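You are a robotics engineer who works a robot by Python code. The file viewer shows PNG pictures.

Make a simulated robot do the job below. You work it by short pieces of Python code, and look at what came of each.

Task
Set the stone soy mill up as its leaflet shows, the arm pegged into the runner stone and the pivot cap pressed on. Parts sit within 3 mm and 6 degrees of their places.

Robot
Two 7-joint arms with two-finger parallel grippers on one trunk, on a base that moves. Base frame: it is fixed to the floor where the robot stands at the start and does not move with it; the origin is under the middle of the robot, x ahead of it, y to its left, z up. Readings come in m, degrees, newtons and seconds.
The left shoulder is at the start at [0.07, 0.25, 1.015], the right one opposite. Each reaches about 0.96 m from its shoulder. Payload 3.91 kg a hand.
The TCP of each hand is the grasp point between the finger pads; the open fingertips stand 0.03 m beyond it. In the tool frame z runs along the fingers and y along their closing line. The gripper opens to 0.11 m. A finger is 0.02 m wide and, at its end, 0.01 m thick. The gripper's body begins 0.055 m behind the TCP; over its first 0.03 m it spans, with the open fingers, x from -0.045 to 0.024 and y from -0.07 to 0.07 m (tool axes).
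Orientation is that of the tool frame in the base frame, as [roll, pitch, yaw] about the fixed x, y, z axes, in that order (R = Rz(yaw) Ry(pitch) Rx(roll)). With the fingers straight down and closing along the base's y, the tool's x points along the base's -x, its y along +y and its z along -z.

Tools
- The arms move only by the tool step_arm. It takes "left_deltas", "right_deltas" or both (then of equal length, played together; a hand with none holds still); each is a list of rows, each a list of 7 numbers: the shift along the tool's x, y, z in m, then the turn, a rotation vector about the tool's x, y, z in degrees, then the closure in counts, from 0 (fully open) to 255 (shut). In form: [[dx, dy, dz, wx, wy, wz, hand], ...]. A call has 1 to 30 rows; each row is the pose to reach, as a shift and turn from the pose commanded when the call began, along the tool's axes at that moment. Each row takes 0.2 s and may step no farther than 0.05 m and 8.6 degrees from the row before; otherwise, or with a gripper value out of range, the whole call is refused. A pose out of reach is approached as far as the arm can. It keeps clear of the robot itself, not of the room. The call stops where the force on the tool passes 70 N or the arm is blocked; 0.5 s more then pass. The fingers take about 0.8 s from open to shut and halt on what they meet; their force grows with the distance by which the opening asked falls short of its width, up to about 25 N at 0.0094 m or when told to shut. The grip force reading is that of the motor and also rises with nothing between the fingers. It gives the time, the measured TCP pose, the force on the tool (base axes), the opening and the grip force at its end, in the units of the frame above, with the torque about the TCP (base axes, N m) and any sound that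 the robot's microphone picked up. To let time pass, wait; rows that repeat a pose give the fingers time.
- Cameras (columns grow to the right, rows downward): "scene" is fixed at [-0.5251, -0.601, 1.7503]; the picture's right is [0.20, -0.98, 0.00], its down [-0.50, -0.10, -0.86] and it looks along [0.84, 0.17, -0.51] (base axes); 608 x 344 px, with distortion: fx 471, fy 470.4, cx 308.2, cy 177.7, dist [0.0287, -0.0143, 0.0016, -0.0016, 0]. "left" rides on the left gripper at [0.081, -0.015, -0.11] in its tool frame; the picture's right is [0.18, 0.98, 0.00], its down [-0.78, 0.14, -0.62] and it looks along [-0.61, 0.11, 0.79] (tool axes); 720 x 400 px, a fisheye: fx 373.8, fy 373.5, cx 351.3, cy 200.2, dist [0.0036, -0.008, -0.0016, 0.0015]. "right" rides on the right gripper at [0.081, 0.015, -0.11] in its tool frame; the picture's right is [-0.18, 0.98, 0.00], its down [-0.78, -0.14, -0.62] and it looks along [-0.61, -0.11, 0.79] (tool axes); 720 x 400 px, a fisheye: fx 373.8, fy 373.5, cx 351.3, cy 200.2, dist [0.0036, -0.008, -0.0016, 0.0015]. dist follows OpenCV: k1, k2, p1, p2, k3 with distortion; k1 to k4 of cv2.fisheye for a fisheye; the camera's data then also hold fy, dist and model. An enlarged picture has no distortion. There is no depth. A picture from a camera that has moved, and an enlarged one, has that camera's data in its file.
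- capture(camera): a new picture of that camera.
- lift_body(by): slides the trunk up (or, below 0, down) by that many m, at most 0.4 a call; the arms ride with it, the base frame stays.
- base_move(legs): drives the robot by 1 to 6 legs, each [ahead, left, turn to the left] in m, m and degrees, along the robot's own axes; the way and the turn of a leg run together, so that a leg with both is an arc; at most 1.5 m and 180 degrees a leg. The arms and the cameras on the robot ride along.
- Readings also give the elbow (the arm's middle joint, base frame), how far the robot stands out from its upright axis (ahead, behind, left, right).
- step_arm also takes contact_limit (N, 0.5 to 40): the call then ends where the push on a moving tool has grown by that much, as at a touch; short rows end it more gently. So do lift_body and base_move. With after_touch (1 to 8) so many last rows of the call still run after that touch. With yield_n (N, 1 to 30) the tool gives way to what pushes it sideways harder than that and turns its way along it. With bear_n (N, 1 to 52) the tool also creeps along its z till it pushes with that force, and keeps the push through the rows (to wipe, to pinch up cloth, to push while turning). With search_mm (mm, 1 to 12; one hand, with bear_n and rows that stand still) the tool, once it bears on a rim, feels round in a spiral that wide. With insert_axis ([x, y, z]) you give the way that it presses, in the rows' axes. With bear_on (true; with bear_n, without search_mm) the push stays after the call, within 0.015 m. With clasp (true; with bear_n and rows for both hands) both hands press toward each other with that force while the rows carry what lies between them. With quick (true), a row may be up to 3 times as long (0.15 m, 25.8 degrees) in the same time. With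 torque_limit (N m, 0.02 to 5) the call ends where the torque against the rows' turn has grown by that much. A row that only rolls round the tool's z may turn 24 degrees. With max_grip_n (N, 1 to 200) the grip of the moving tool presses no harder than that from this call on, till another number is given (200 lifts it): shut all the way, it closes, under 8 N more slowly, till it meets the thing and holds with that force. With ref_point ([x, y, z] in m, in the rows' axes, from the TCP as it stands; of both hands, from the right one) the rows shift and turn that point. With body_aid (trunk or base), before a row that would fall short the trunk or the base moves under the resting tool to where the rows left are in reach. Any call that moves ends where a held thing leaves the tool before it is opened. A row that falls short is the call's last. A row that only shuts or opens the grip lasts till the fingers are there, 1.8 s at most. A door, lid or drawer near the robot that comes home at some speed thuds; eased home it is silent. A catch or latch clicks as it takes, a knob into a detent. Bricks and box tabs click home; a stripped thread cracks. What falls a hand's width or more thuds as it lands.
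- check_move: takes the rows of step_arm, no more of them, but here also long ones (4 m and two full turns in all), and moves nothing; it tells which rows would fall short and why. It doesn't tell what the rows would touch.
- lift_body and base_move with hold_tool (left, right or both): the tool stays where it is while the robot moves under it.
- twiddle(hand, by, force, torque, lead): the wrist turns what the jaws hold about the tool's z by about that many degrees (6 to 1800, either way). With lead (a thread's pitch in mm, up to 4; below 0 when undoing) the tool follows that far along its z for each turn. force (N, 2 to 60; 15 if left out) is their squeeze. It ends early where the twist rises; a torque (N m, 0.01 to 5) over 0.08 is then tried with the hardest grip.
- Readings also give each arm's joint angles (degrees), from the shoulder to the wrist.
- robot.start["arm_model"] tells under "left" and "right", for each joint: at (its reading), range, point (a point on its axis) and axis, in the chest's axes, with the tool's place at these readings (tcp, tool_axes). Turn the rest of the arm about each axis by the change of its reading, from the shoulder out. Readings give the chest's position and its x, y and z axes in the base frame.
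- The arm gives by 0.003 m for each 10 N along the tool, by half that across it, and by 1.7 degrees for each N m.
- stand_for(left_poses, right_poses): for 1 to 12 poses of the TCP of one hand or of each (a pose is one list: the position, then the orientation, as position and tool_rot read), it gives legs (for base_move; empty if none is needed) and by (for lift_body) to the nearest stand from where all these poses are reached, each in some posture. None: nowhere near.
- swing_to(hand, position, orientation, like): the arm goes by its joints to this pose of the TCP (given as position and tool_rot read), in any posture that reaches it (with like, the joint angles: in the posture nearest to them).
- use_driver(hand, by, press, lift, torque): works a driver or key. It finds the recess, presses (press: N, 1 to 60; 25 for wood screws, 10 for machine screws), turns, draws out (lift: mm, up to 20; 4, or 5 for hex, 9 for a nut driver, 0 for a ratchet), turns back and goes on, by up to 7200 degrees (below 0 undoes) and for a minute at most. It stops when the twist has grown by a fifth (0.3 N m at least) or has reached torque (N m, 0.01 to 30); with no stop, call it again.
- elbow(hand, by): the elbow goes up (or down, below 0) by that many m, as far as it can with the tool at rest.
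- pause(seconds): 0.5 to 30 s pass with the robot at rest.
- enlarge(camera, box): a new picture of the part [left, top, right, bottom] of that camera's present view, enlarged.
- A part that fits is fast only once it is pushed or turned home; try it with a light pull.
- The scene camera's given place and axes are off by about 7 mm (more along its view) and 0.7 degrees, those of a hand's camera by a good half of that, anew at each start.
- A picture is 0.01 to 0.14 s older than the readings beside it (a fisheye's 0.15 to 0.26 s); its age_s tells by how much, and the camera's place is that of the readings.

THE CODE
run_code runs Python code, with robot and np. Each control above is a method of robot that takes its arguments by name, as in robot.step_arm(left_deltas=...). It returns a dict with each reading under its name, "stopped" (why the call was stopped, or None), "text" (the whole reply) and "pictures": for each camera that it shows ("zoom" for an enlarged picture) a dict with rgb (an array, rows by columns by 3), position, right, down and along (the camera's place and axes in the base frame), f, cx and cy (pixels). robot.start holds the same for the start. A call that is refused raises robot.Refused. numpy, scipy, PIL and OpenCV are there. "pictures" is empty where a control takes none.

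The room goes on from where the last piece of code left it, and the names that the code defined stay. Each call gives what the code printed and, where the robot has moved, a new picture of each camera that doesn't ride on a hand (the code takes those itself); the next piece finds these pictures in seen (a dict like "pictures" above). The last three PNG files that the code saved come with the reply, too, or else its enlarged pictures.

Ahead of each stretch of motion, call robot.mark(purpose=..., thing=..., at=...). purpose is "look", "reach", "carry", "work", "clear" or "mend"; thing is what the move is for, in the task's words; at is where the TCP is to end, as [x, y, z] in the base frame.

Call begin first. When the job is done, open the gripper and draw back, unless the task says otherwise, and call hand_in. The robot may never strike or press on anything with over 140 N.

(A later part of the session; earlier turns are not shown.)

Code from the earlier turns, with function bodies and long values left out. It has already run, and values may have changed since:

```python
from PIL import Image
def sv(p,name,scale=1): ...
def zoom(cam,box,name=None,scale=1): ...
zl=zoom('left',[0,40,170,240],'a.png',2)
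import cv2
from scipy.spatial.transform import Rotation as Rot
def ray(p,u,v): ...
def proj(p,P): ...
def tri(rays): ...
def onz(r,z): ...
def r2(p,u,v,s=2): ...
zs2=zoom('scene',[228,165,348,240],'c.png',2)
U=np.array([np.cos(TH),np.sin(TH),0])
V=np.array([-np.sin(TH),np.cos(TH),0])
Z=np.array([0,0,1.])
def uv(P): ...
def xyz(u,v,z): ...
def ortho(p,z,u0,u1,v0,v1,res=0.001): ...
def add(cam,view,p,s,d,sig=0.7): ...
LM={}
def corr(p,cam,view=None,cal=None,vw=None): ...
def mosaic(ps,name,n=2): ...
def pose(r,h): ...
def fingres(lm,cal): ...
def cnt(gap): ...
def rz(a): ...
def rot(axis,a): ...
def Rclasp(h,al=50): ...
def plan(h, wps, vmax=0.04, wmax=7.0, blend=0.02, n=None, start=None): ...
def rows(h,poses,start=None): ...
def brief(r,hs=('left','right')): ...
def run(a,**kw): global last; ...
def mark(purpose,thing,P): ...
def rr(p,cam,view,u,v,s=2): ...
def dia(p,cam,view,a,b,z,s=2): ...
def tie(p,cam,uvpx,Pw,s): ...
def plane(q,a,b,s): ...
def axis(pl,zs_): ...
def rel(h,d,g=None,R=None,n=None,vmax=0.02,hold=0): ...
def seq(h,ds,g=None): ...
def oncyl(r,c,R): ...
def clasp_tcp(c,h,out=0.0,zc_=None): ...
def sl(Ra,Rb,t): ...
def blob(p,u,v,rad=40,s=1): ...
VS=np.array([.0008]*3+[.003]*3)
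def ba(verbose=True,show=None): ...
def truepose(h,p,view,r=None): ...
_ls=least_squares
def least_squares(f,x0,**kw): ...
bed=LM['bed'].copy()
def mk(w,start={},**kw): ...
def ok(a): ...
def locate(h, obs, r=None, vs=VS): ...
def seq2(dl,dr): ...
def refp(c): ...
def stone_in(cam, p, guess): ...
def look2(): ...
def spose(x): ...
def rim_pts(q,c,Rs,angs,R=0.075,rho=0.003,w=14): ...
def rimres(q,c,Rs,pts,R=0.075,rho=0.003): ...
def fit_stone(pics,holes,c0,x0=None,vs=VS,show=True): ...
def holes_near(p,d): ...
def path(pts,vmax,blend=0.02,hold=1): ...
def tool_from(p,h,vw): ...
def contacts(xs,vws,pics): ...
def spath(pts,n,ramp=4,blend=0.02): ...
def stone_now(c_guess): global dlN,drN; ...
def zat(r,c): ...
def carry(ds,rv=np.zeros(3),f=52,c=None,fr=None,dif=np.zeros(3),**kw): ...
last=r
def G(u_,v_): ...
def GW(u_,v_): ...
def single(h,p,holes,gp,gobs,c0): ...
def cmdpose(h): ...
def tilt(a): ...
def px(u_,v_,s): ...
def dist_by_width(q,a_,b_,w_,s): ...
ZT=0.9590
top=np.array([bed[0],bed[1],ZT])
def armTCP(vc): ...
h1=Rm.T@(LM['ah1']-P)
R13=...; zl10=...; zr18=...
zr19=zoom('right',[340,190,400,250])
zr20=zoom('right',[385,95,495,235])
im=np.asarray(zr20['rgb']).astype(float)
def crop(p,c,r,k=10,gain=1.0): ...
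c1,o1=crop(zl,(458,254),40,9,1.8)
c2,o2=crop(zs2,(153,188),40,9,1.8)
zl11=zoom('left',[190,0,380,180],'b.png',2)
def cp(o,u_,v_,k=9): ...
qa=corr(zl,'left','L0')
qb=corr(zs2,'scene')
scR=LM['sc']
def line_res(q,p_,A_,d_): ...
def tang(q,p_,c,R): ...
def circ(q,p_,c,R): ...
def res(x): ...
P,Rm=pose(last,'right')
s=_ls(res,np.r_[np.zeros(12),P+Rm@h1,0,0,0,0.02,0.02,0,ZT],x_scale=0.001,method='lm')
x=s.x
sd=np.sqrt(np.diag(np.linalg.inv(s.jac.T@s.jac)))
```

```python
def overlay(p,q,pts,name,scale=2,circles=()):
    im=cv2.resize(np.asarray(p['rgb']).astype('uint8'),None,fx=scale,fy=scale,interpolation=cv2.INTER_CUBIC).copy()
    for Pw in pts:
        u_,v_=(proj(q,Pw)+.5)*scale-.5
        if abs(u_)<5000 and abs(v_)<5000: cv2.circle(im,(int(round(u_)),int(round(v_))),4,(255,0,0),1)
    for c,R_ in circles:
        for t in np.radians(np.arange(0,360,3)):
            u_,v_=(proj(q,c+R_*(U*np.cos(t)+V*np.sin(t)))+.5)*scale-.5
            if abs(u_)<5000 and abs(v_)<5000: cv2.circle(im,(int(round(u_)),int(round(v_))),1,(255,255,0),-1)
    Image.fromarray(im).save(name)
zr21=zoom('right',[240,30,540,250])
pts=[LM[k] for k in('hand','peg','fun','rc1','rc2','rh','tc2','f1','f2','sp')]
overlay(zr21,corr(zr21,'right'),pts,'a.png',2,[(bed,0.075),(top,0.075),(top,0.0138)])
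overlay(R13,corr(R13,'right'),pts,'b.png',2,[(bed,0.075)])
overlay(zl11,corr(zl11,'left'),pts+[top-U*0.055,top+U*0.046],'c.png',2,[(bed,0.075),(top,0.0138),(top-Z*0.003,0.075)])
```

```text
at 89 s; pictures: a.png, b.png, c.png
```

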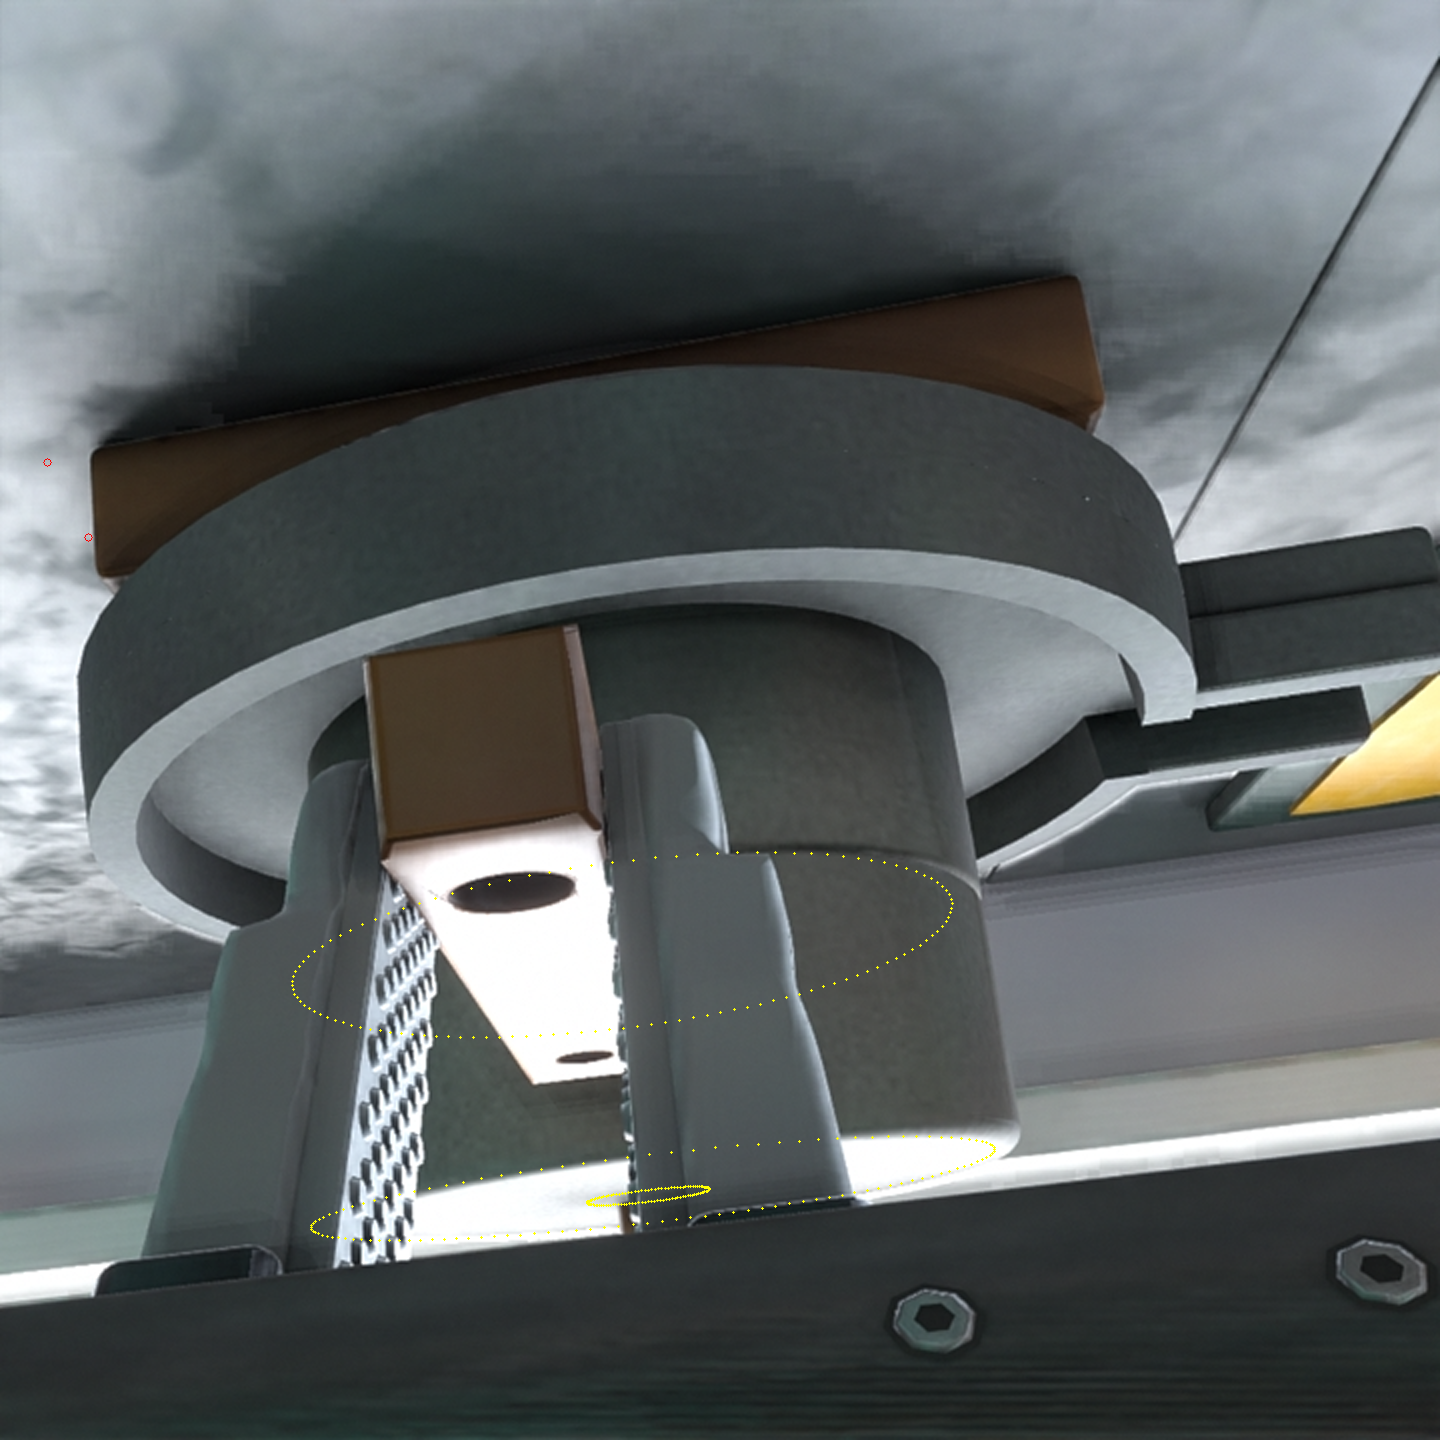

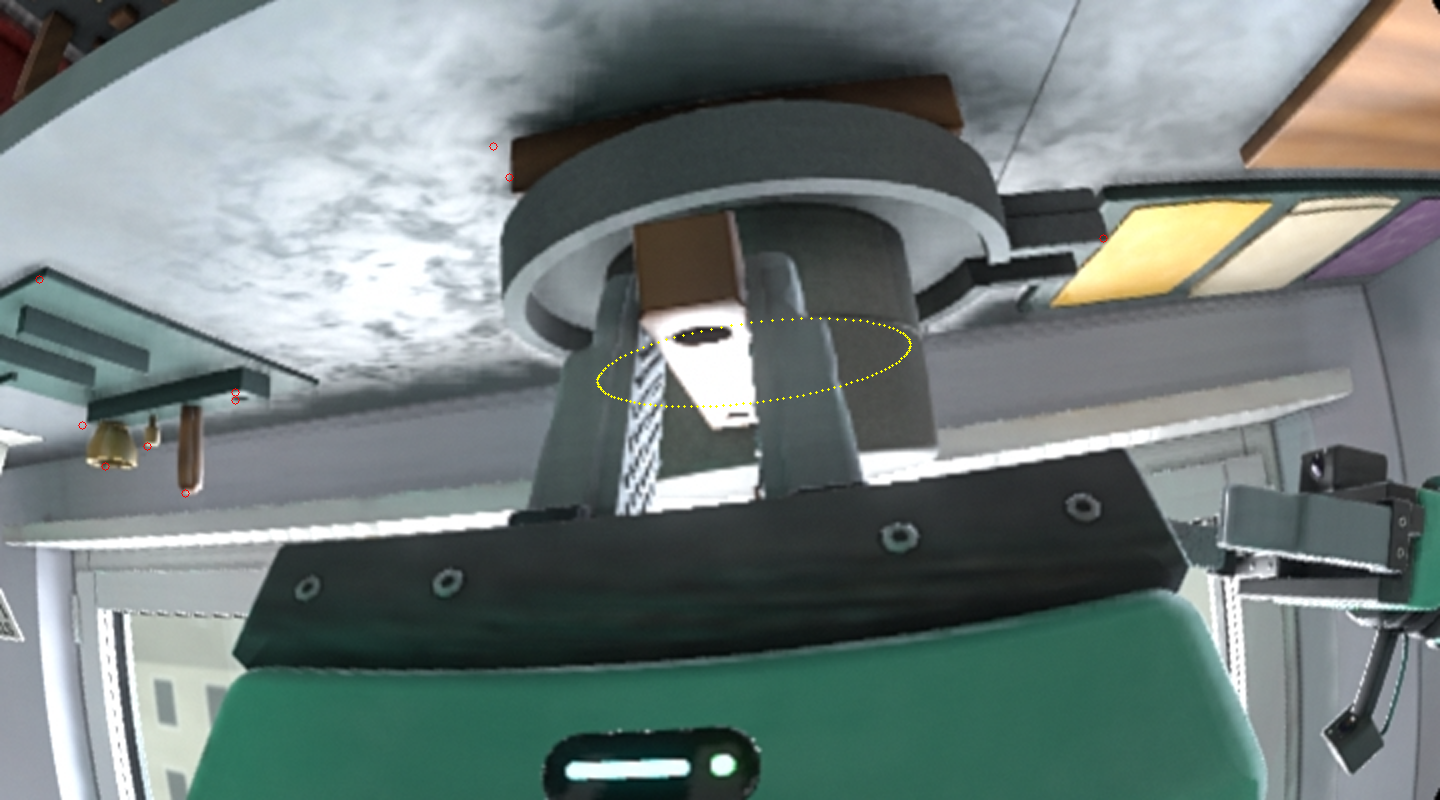

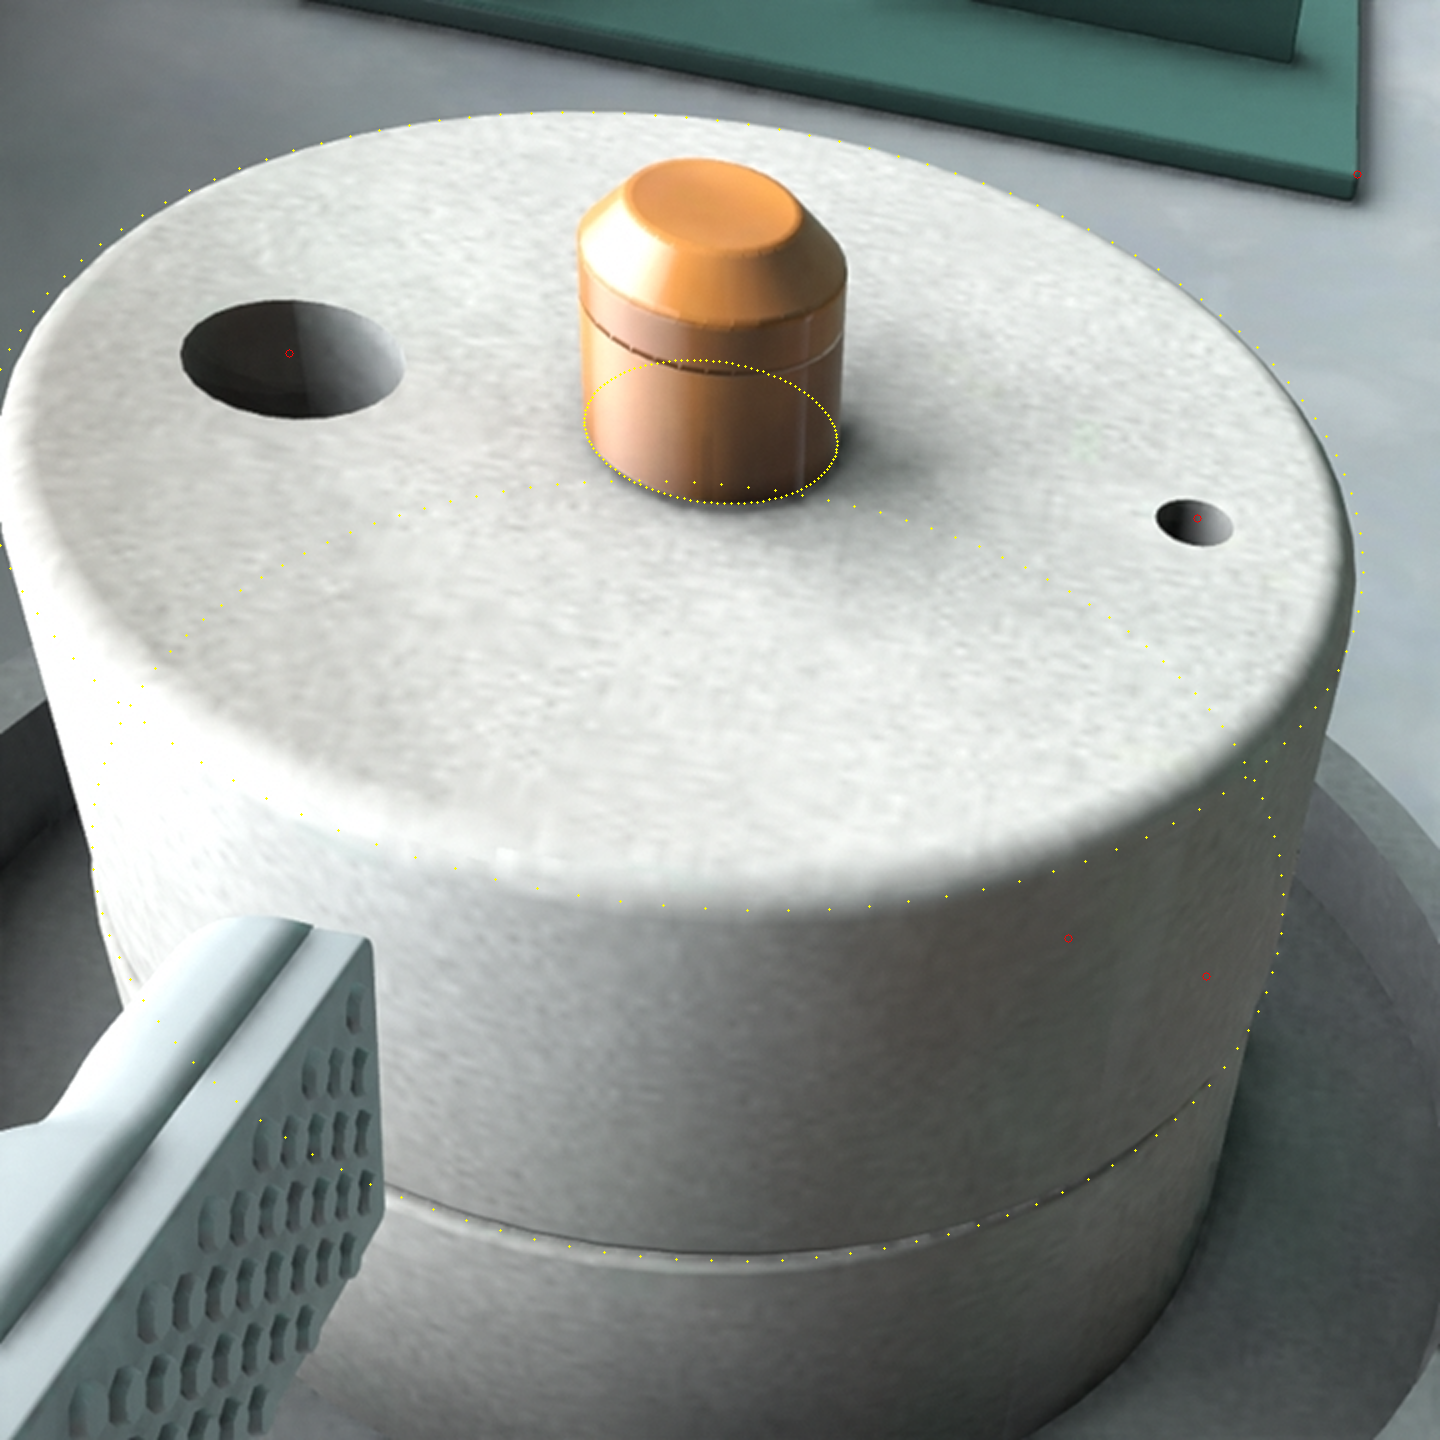

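```python
r=robot.pause(seconds=0.5); last=r; brief(r,['right'])
zr21=zoom('right',[240,30,540,250]); R13=robot.capture(camera='right')['pictures']['right']
zr18=zoom('right',[290,100,430,215]); zr19=zoom('right',[340,190,400,250]); zr20=zoom('right',[385,95,495,235]); zl11=zoom('left',[190,0,380,180])
overlay(zr21,corr(zr21,'right'),pts,'a.png',2,[(bed,0.075),(top,0.075),(top,0.0138)])
overlay(R13,corr(R13,'right'),pts,'b.png',2,[(bed,0.075)])
zl10=zoom('left',[325,20,525,160],'c.png',2)
```

```text
t 89.9 stopped: None
right uvz [0.609  0.7015 0.9573] rot [-179.9, 40.1, 154.1] F(uvz) [ 0.1 -0.6 -0.4] T [0.   0.01 0.  ] gap 0.0195 gf 24.4 q [103.6, -22.8, -105.5, 113.1, -115.0, 94.7, -43.1] elb [0.696 0.435 1.252]
  > left_mean force: [0.02, -0.2, 0.31]
  > right_mean force: [0.01, -0.21, -0.5]
at 90 s; pictures: scene, a.png, b.png, c.png
```

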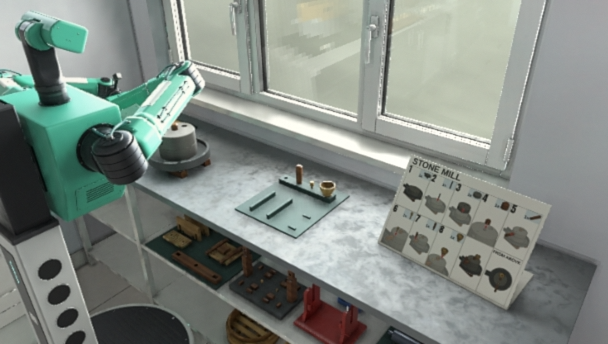

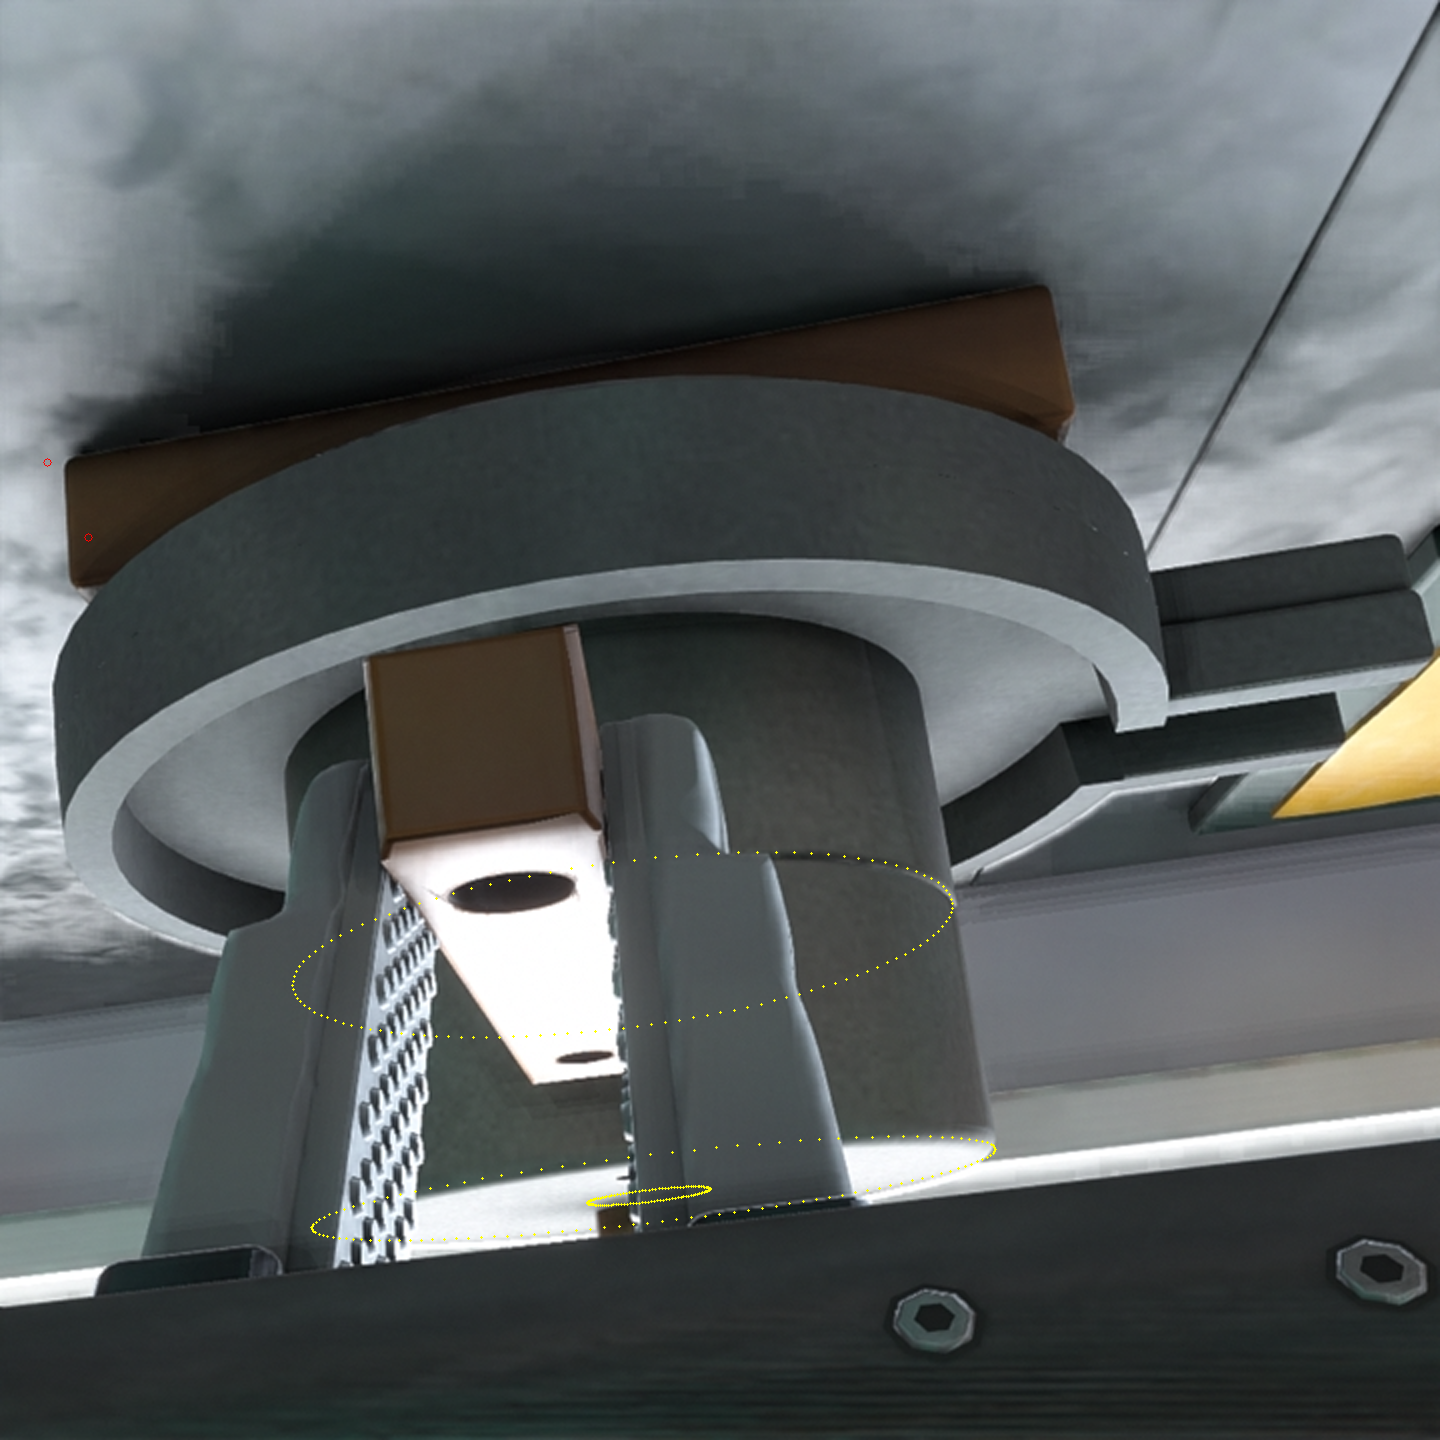

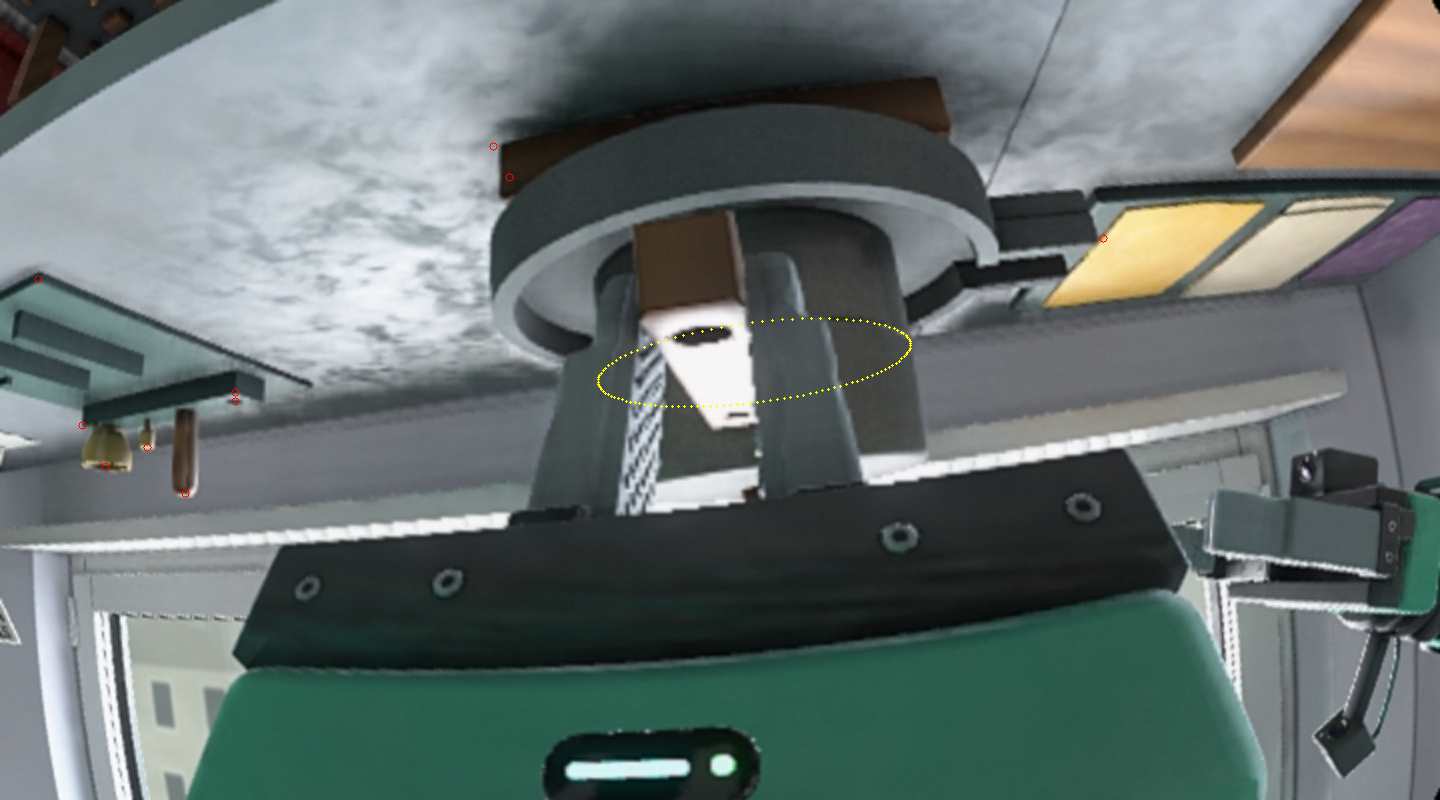

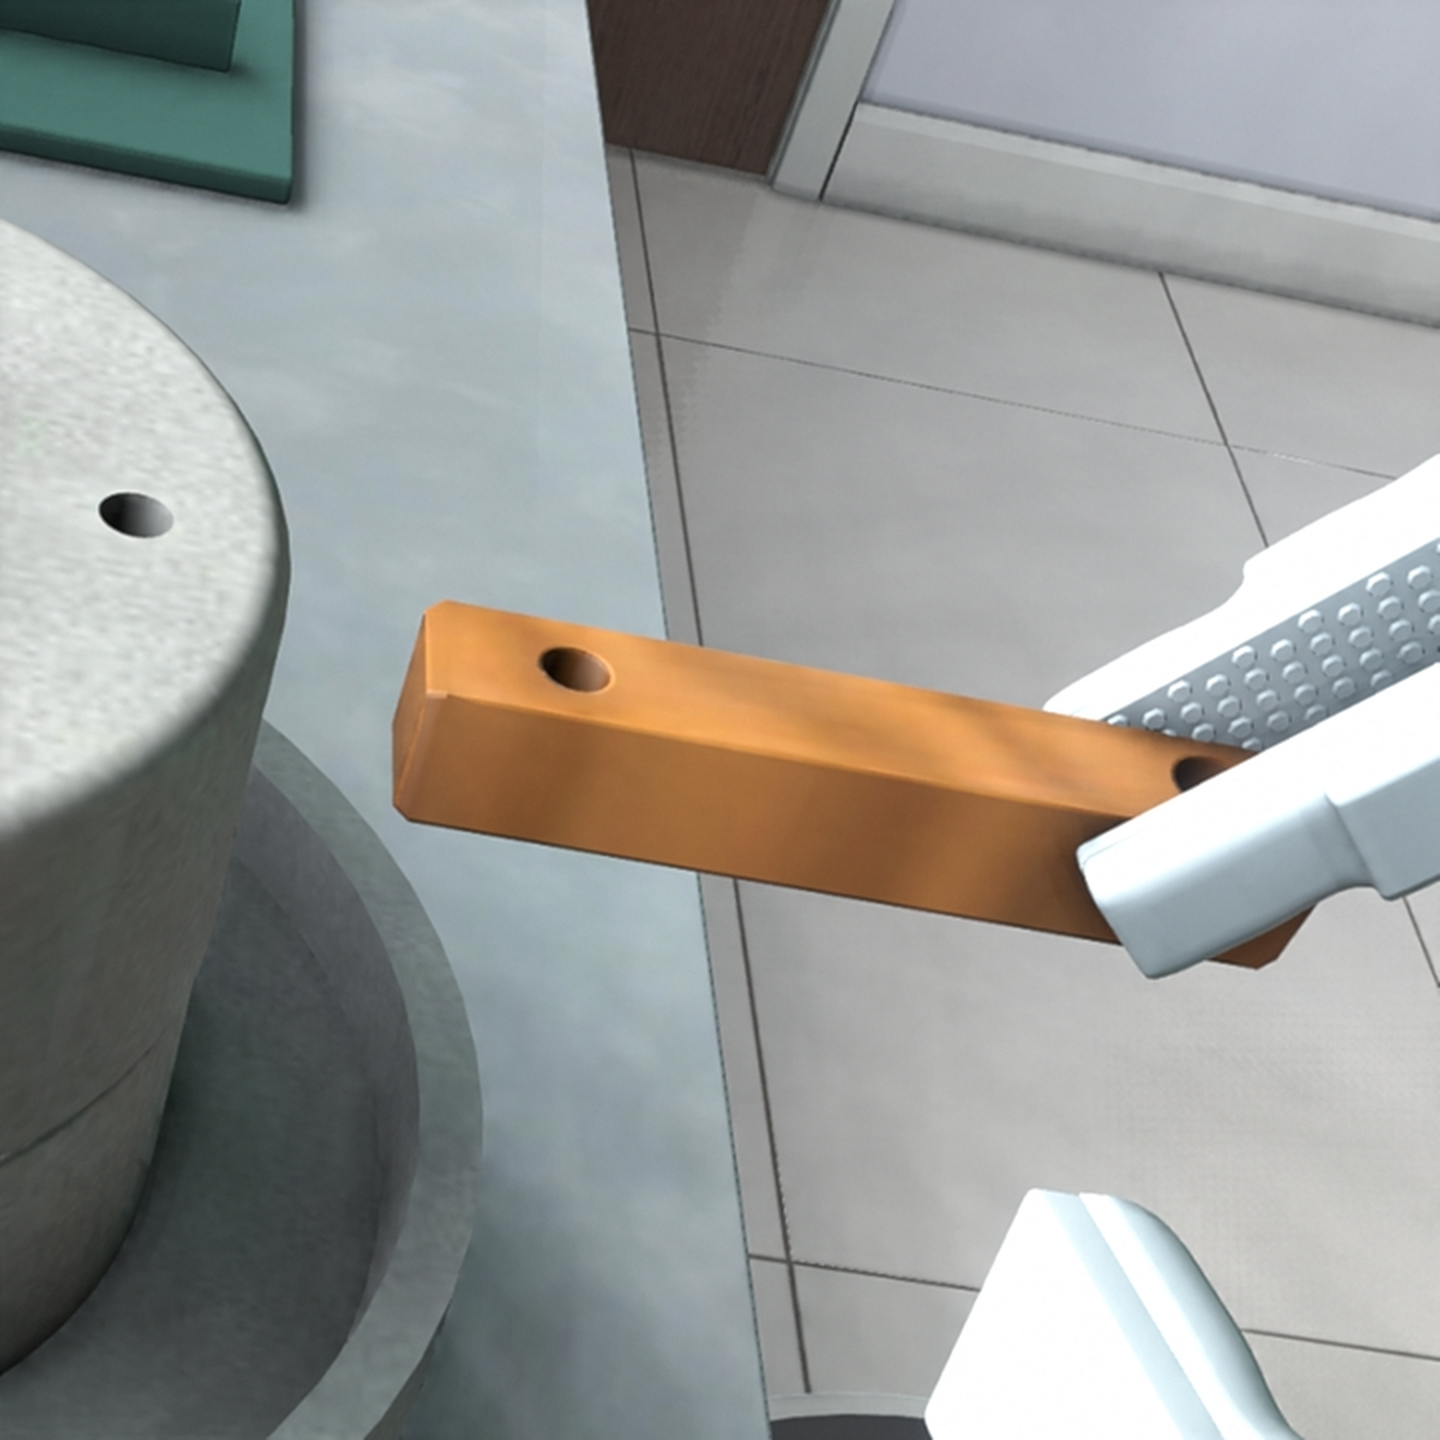

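```python
b1=blob(zl11,597,263,28)[0]; b2=blob(zl11,146,181,70)[0]; sh=np.array(b1)-px(1194,523,2); print(b1,b2,sh)
def res(x):
    vl,vr=x[:6],x[6:12]; A0_=x[12:15]; Ra=Rot.from_rotvec(x[15:18]).as_matrix()@np.array([U,V,Z]).T; w_,h_,yaw,zt=x[18:22]
    top=np.array([bed[0],bed[1],zt]); e=rz(np.degrees(yaw))@U
    l10=corr(zl10,'left',vw=vl); l11=corr(zl11,'left',vw=vl); r18=corr(zr18,'right',vw=vr); r21=corr(zr21,'right',vw=vr); rf=corr(R13,'right',vw=vr)
    out=[vl/VS,vr/VS,[(zt-bed[2]-0.0540)/0.0005],[x[15:18]@U/0.005]]
    out+=[(proj(l10,top-e*0.055)-px(136,515,2))/0.6,(proj(l11,top-e*0.055)-b1)/0.6,(proj(l11,top+e*0.046)-b2)/1.0]
    out+=[[tang(l11,px(*p_,2)+sh,bed,0.0138)/0.0004 for p_ in[(581,320),(845,320)]],[circ(l11,px(*p_,2)+sh,bed,0.075)/0.0005 for p_ in[(390,1190),(560,1236),(750,1254),(950,1228),(1100,1168)]]]
    out+=[(proj(l10,A0_)-px(575,669,2))/0.6,(proj(r18,A0_)-px(803,1240,2))/0.8,(proj(r18,A0_-Ra[:,0]*0.0884)-px(629,846,2))/2]
    for p_,y_,z_ in[((447,695),.5,0),((1128,818),.5,0),((447,600),-.5,0),((1245,749),-.5,0),((411,821),.5,-1),((1259,969),.5,-1)]:
        out.append([line_res(l10,px(*p_,2),A0_+Ra@np.array([0,y_*w_,z_*h_]),Ra[:,0])/0.0002])
    for p_,y_,z_ in[((320,772),-.5,0),((681,1303),-.5,0),((845,697),.5,0),((787,204),.5,-1),((273,282),-.5,-1)]:
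        out.append([line_res(r18,px(*p_,2),A0_+Ra@np.array([0,y_*w_,z_*h_]),Ra[:,0])/0.0003])
    out+=[[tang(r21,px(*p_,2),bed,0.0752)/0.0003 for p_ in[(992,1130),(960,930),(935,790),(286,800)]],[tang(r21,px(597,1215,2),bed,0.0138)/0.0003]]
    out+=[[circ(r21,px(*p_,2),bed,0.075)/0.0005 for p_ in[(790,860),(850,864),(900,876)]]]
    out+=[(proj(rf,LM['hand'])-px(185,494,2))/1.0,(proj(rf,LM['rc1'])-px(83,424,2))/1.0]
    return np.concatenate([np.atleast_1d(o) for o in out])
P,Rm=pose(last,'right')
s=_ls(res,np.r_[np.zeros(12),P+Rm@h1,0,0,0,0.02,0.02,0,ZT],x_scale=0.001,method='lm'); x=s.x
sd=np.sqrt(np.diag(np.linalg.inv(s.jac.T@s.jac)))
print(np.round(s.fun,1))
print('small hole',uv(x[12:15]),'rel top',uv(x[12:15]-[bed[0],bed[1],x[21]]),sd[12:15],'rot uvz',uv(np.degrees(x[15:18])),np.degrees(sd[15:18]),'w,h',x[18:20],'stone yaw',np.degrees(x[20]),'zt',x[21]); print('by reading',uv(P+Rm@h1))
xa=x.copy()
```

```text
(596.6798095703125, 262.64752197265625) (145.45054626464844, 181.1905059814453) [-0.0702  1.3975]
[ 0.1  0.4 -1.3  0.4  0.2 -0.3 -1.2 -0.8 -2.   1.  -0.4 -1.1 -0.5  0.3
  0.1 -0.   0.3 -0.   0.1 -0.1 -0.4  1.1  0.2 -1.1 -0.8 -0.5 -0.2 -0.1
  0.2  0.3 -0.7  0.2  0.4  0.6 -0.2  0.5  0.2  0.4 -0.5  0.   0.   0.1
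  0.4  0.3 -2.  -0.4 -1.1 -1.3 -3.1  0.8  0.6 -0.3  0.9  0.2  0.5  0.9]
small hole [0.7055 0.7012 0.946 ] rel top [-0.1137 -0.0037 -0.0124] [0.0002 0.0002 0.0003] rot uvz [ 0.0779 -0.0946 -0.4444] [0.24   0.1739 0.1254] w,h [0.0201 0.0196] stone yaw 0.1629164365262475 zt 0.958408878491795
by reading [0.7043 0.7015 0.945 ]
at 90 s; pictures: none, as the robot has not moved
```

```python
P,Rm=pose(last,'right')
a=mk({'right':[(P+xyz(0.015,0.0024,-0.0041),rz(0.6)@Rm,255)]},vmax=0.01,n=4,hold=2)
if ok(a):
    r=run(a)
    zr21=zoom('right',[240,30,540,250]); R13=robot.capture(camera='right')['pictures']['right']
    overlay(zr21,corr(zr21,'right'),[],'a.png',2,[(bed,0.075),(top,0.075),(top,0.0138)])
    zl10=zoom('left',[325,20,525,160],'c.png',2); zl11=zoom('left',[190,0,380,180])
```

```text
t 91.1 stopped: None
right uvz [0.625  0.7054 0.9526] rot [-179.8, 39.9, 154.7] F(uvz) [-0.4  0.5 -0.1] T [-0.01  0.   -0.02] gap 0.0195 gf 25.3 q [103.4, -21.8, -106.7, 111.6, -116.1, 92.7, -45.3] elb [0.695 0.427 1.252]
  > left_mean force: [0.0, 0.43, 0.79]
  > right_mean force: [-0.34, -0.07, -0.72]
  > right joints allow a turn about the tool's z of: [230.0, -20.0]
at 91 s; pictures: scene, a.png, c.png
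```

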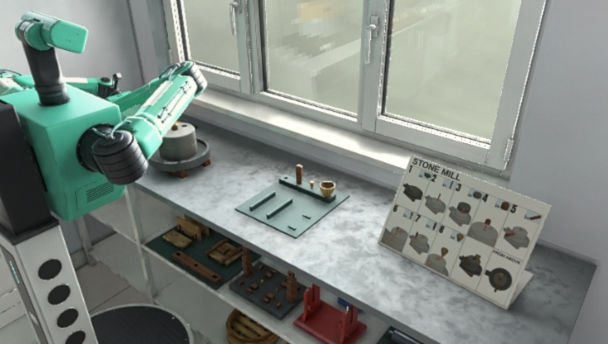

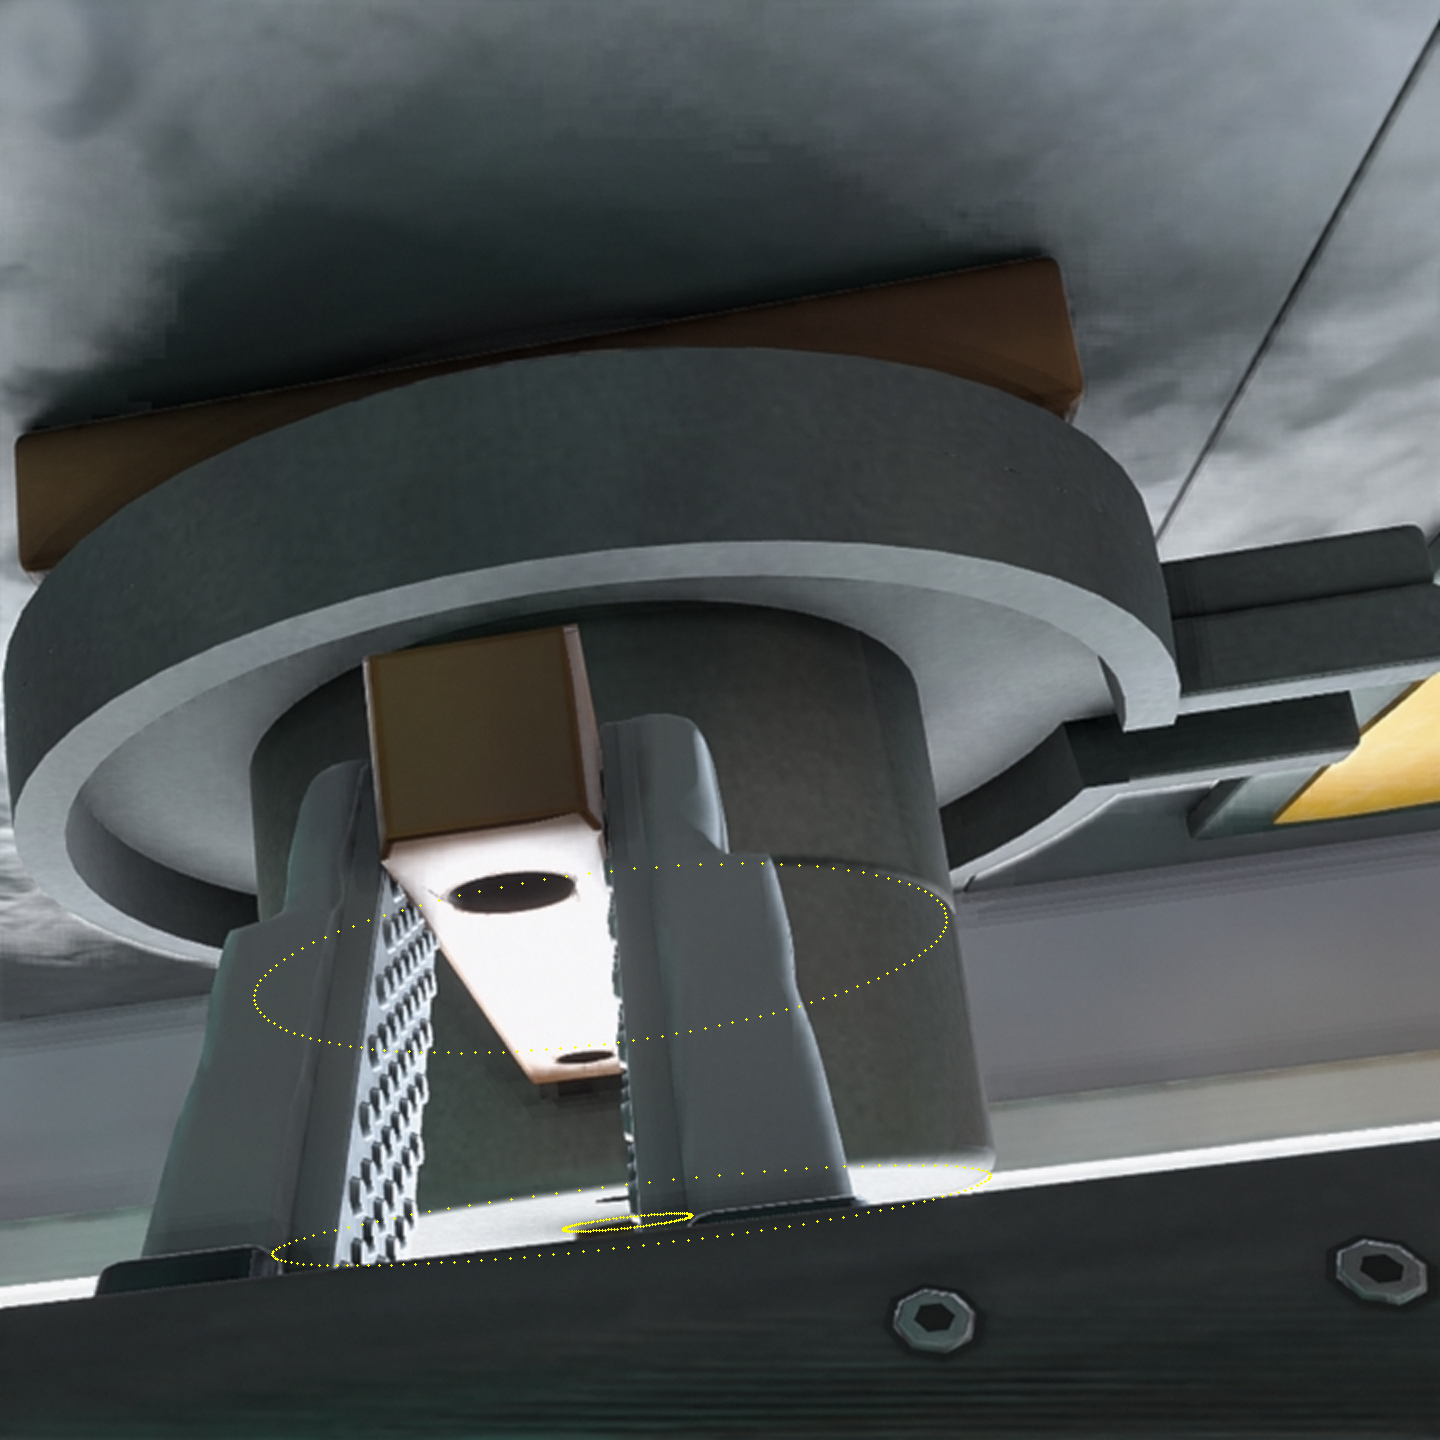

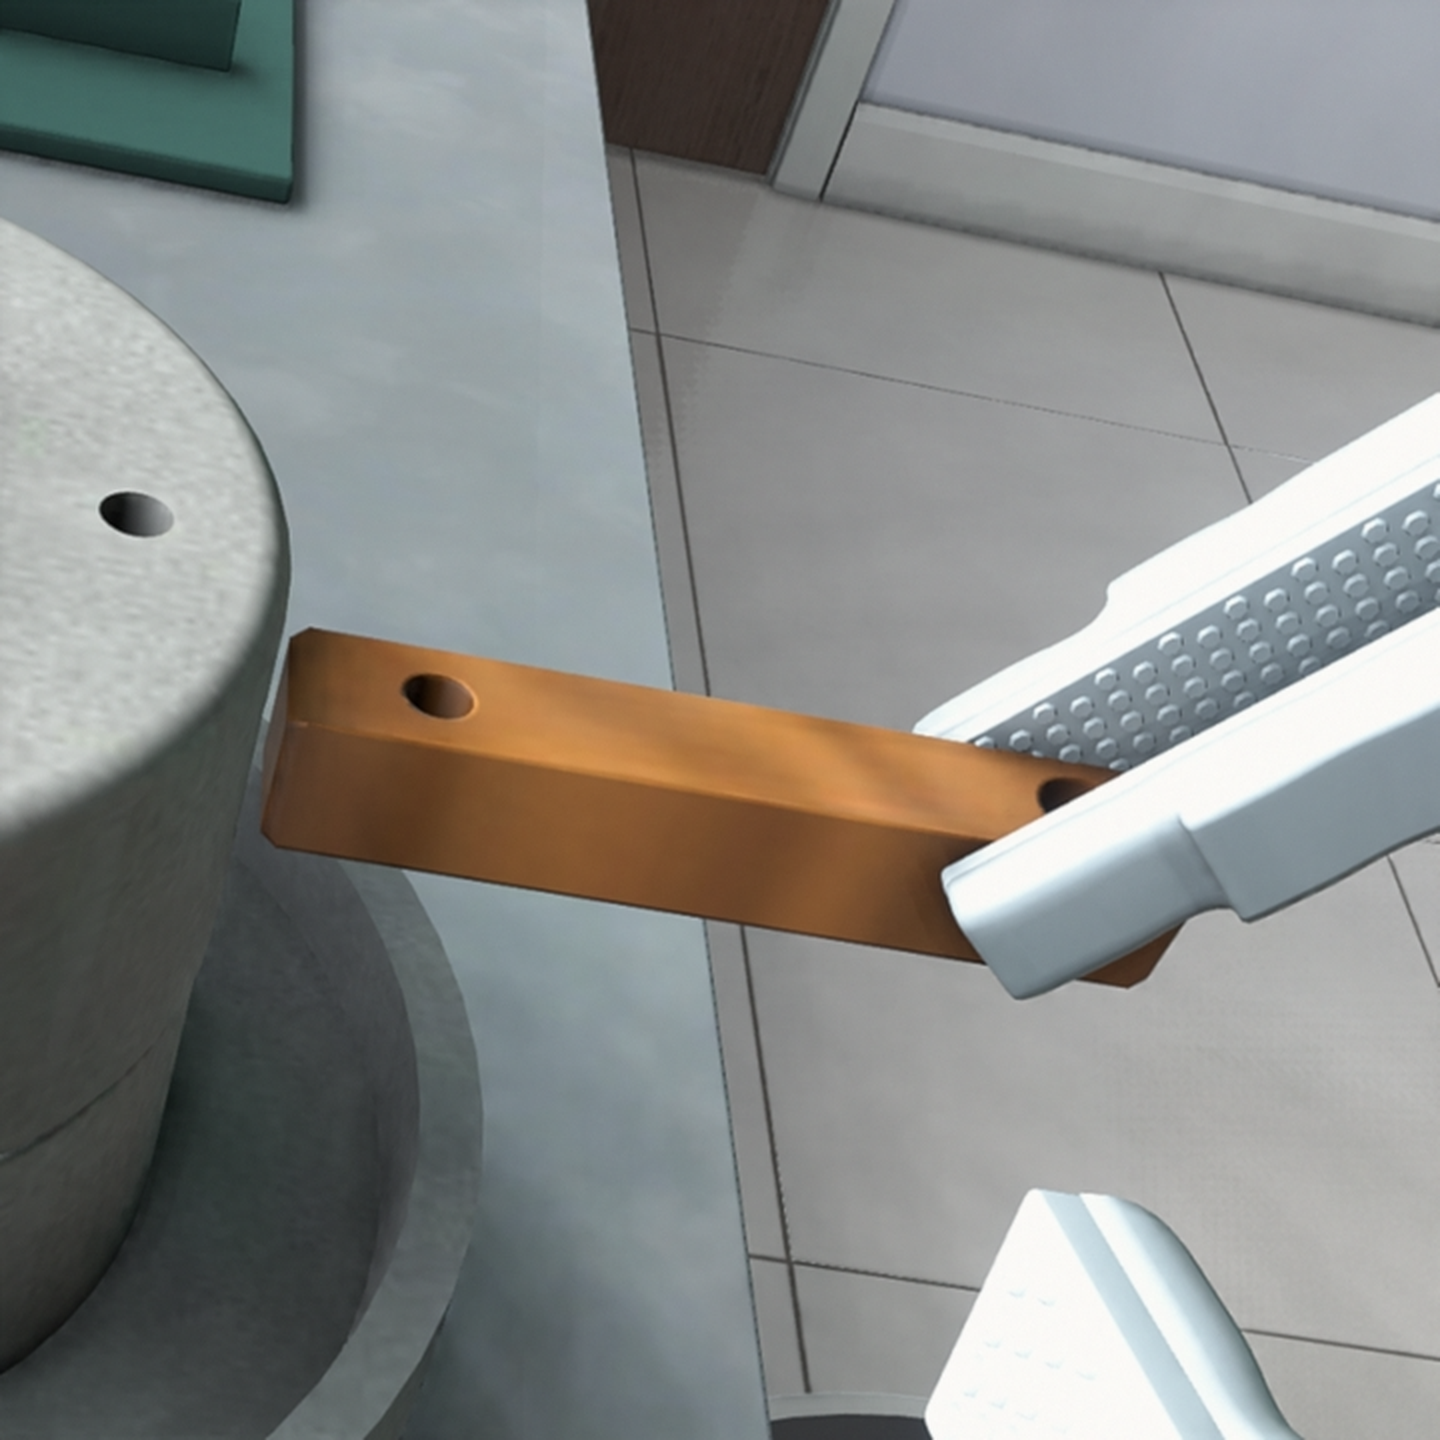

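```python
zr19=zoom('right',[340,190,400,250]); im=np.asarray(zr19['rgb']).astype(float)
zr18=zoom('right',[290,100,430,215])
b1=blob(zl11,597,263,28)[0]; b2=blob(zl11,146,181,70)[0]; sh=np.array(b1)-px(1194,523,2)
def res(x):
    vl,vr=x[:6],x[6:12]; A0_=x[12:15]; Ra=Rot.from_rotvec(x[15:18]).as_matrix()@np.array([U,V,Z]).T; w_,h_,yaw,zt=x[18:22]
    top=np.array([bed[0],bed[1],zt]); e=rz(np.degrees(yaw))@U
    l10=corr(zl10,'left',vw=vl); l11=corr(zl11,'left',vw=vl); r18=corr(zr18,'right',vw=vr); r21=corr(zr21,'right',vw=vr)
    out=[vl/VS,vr/VS,[(zt-bed[2]-0.0540)/0.0005],[x[15:18]@U/0.005]]
    out+=[(proj(l10,top-e*0.055)-px(136.5,514,2))/0.6,(proj(l11,top-e*0.055)-b1)/0.6,(proj(l11,top+e*0.046)-b2)/1.0]
    out+=[[tang(l11,px(*p_,2)+sh,bed,0.0138)/0.0004 for p_ in[(581,320),(845,320)]],[circ(l11,px(*p_,2)+sh,bed,0.075)/0.0005 for p_ in[(390,1190),(560,1236),(750,1254),(950,1228),(1100,1168)]]]
    out+=[(proj(l10,A0_)-px(439,696,2))/0.6,(proj(r18,A0_)-px(803,1240,2))/0.8,(proj(r18,A0_-Ra[:,0]*0.0884)-px(629,846,2))/2]
    for p_,y_,z_ in[((309,723),.5,0),((990,841),.5,0),((310,627),-.5,0),((1118,769),-.5,0),((277,847),.5,-1),((1130,989),.5,-1)]:
        out.append([line_res(l10,px(*p_,2),A0_+Ra@np.array([0,y_*w_,z_*h_]),Ra[:,0])/0.0002])
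    for p_,y_,z_ in[((320,772),-.5,0),((681,1303),-.5,0),((845,697),.5,0),((787,204),.5,-1),((273,282),-.5,-1)]:
        out.append([line_res(r18,px(*p_,2),A0_+Ra@np.array([0,y_*w_,z_*h_]),Ra[:,0])/0.0003])
    out+=[[tang(r21,px(*p_,2),bed,0.0752)/0.0003 for p_ in[(993,1150),(961,935),(937,800),(251,800),(258,920)]]]
    out+=[[circ(r21,px(*p_,2),bed,0.075)/0.0005 for p_ in[(790,860),(850,866),(900,880)]]]
    return np.concatenate([np.atleast_1d(o) for o in out])
P,Rm=pose(last,'right')
s=_ls(res,np.r_[np.zeros(12),P+Rm@h1,0,0,0,0.02,0.02,0,ZT],x_scale=0.001,method='lm'); x=s.x
print(np.round(s.fun,1))
print('rel top',uv(x[12:15]-[bed[0],bed[1],x[21]]),'rot uvz',uv(np.degrees(x[15:18])),'w,h',x[18:20],'stone yaw',np.degrees(x[20]),'zt',x[21]); print('by reading',uv(P+Rm@h1))
tp_=np.array([bed[0],bed[1],x[21]])
so=[tp_+xyz(-0.0743,y_,z_) for y_ in(-0.0106,0.01) for z_ in(-0.0162,-0.0365)]+[tp_-U*0.055]
pp=dict(zr19); pp['rgb']=np.clip((im-20)*3,0,255)
overlay(pp,corr(zr19,'right',vw=x[6:12]),so,'a.png',1.5)
```

```text
[ 0.1  0.4 -1.2  0.4  0.1 -0.2 -0.7  0.2 -0.2  0.2 -1.3 -1.1 -0.3  0.1
  0.   0.2  0.3 -0.2  0.2 -0.  -0.4  1.1  0.1 -1.2 -0.9 -0.5 -0.2 -0.
 -0.1  0.4 -0.8  0.   0.5  0.3  0.2  0.8 -0.5  0.2 -0.3  0.3 -0.   0.1
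  0.1  0.2 -1.6  1.   0.1 -1.  -0.3  1.6  1.1 -0.1]
rel top [-0.097  -0.0006 -0.0177] rot uvz [ 0.0217  0.0518 -0.1109] w,h [0.0201 0.0197] stone yaw 0.1239454715515603 zt 0.9584860139096598
by reading [0.7203 0.7063 0.94  ]
at 91 s; pictures: a.png
```

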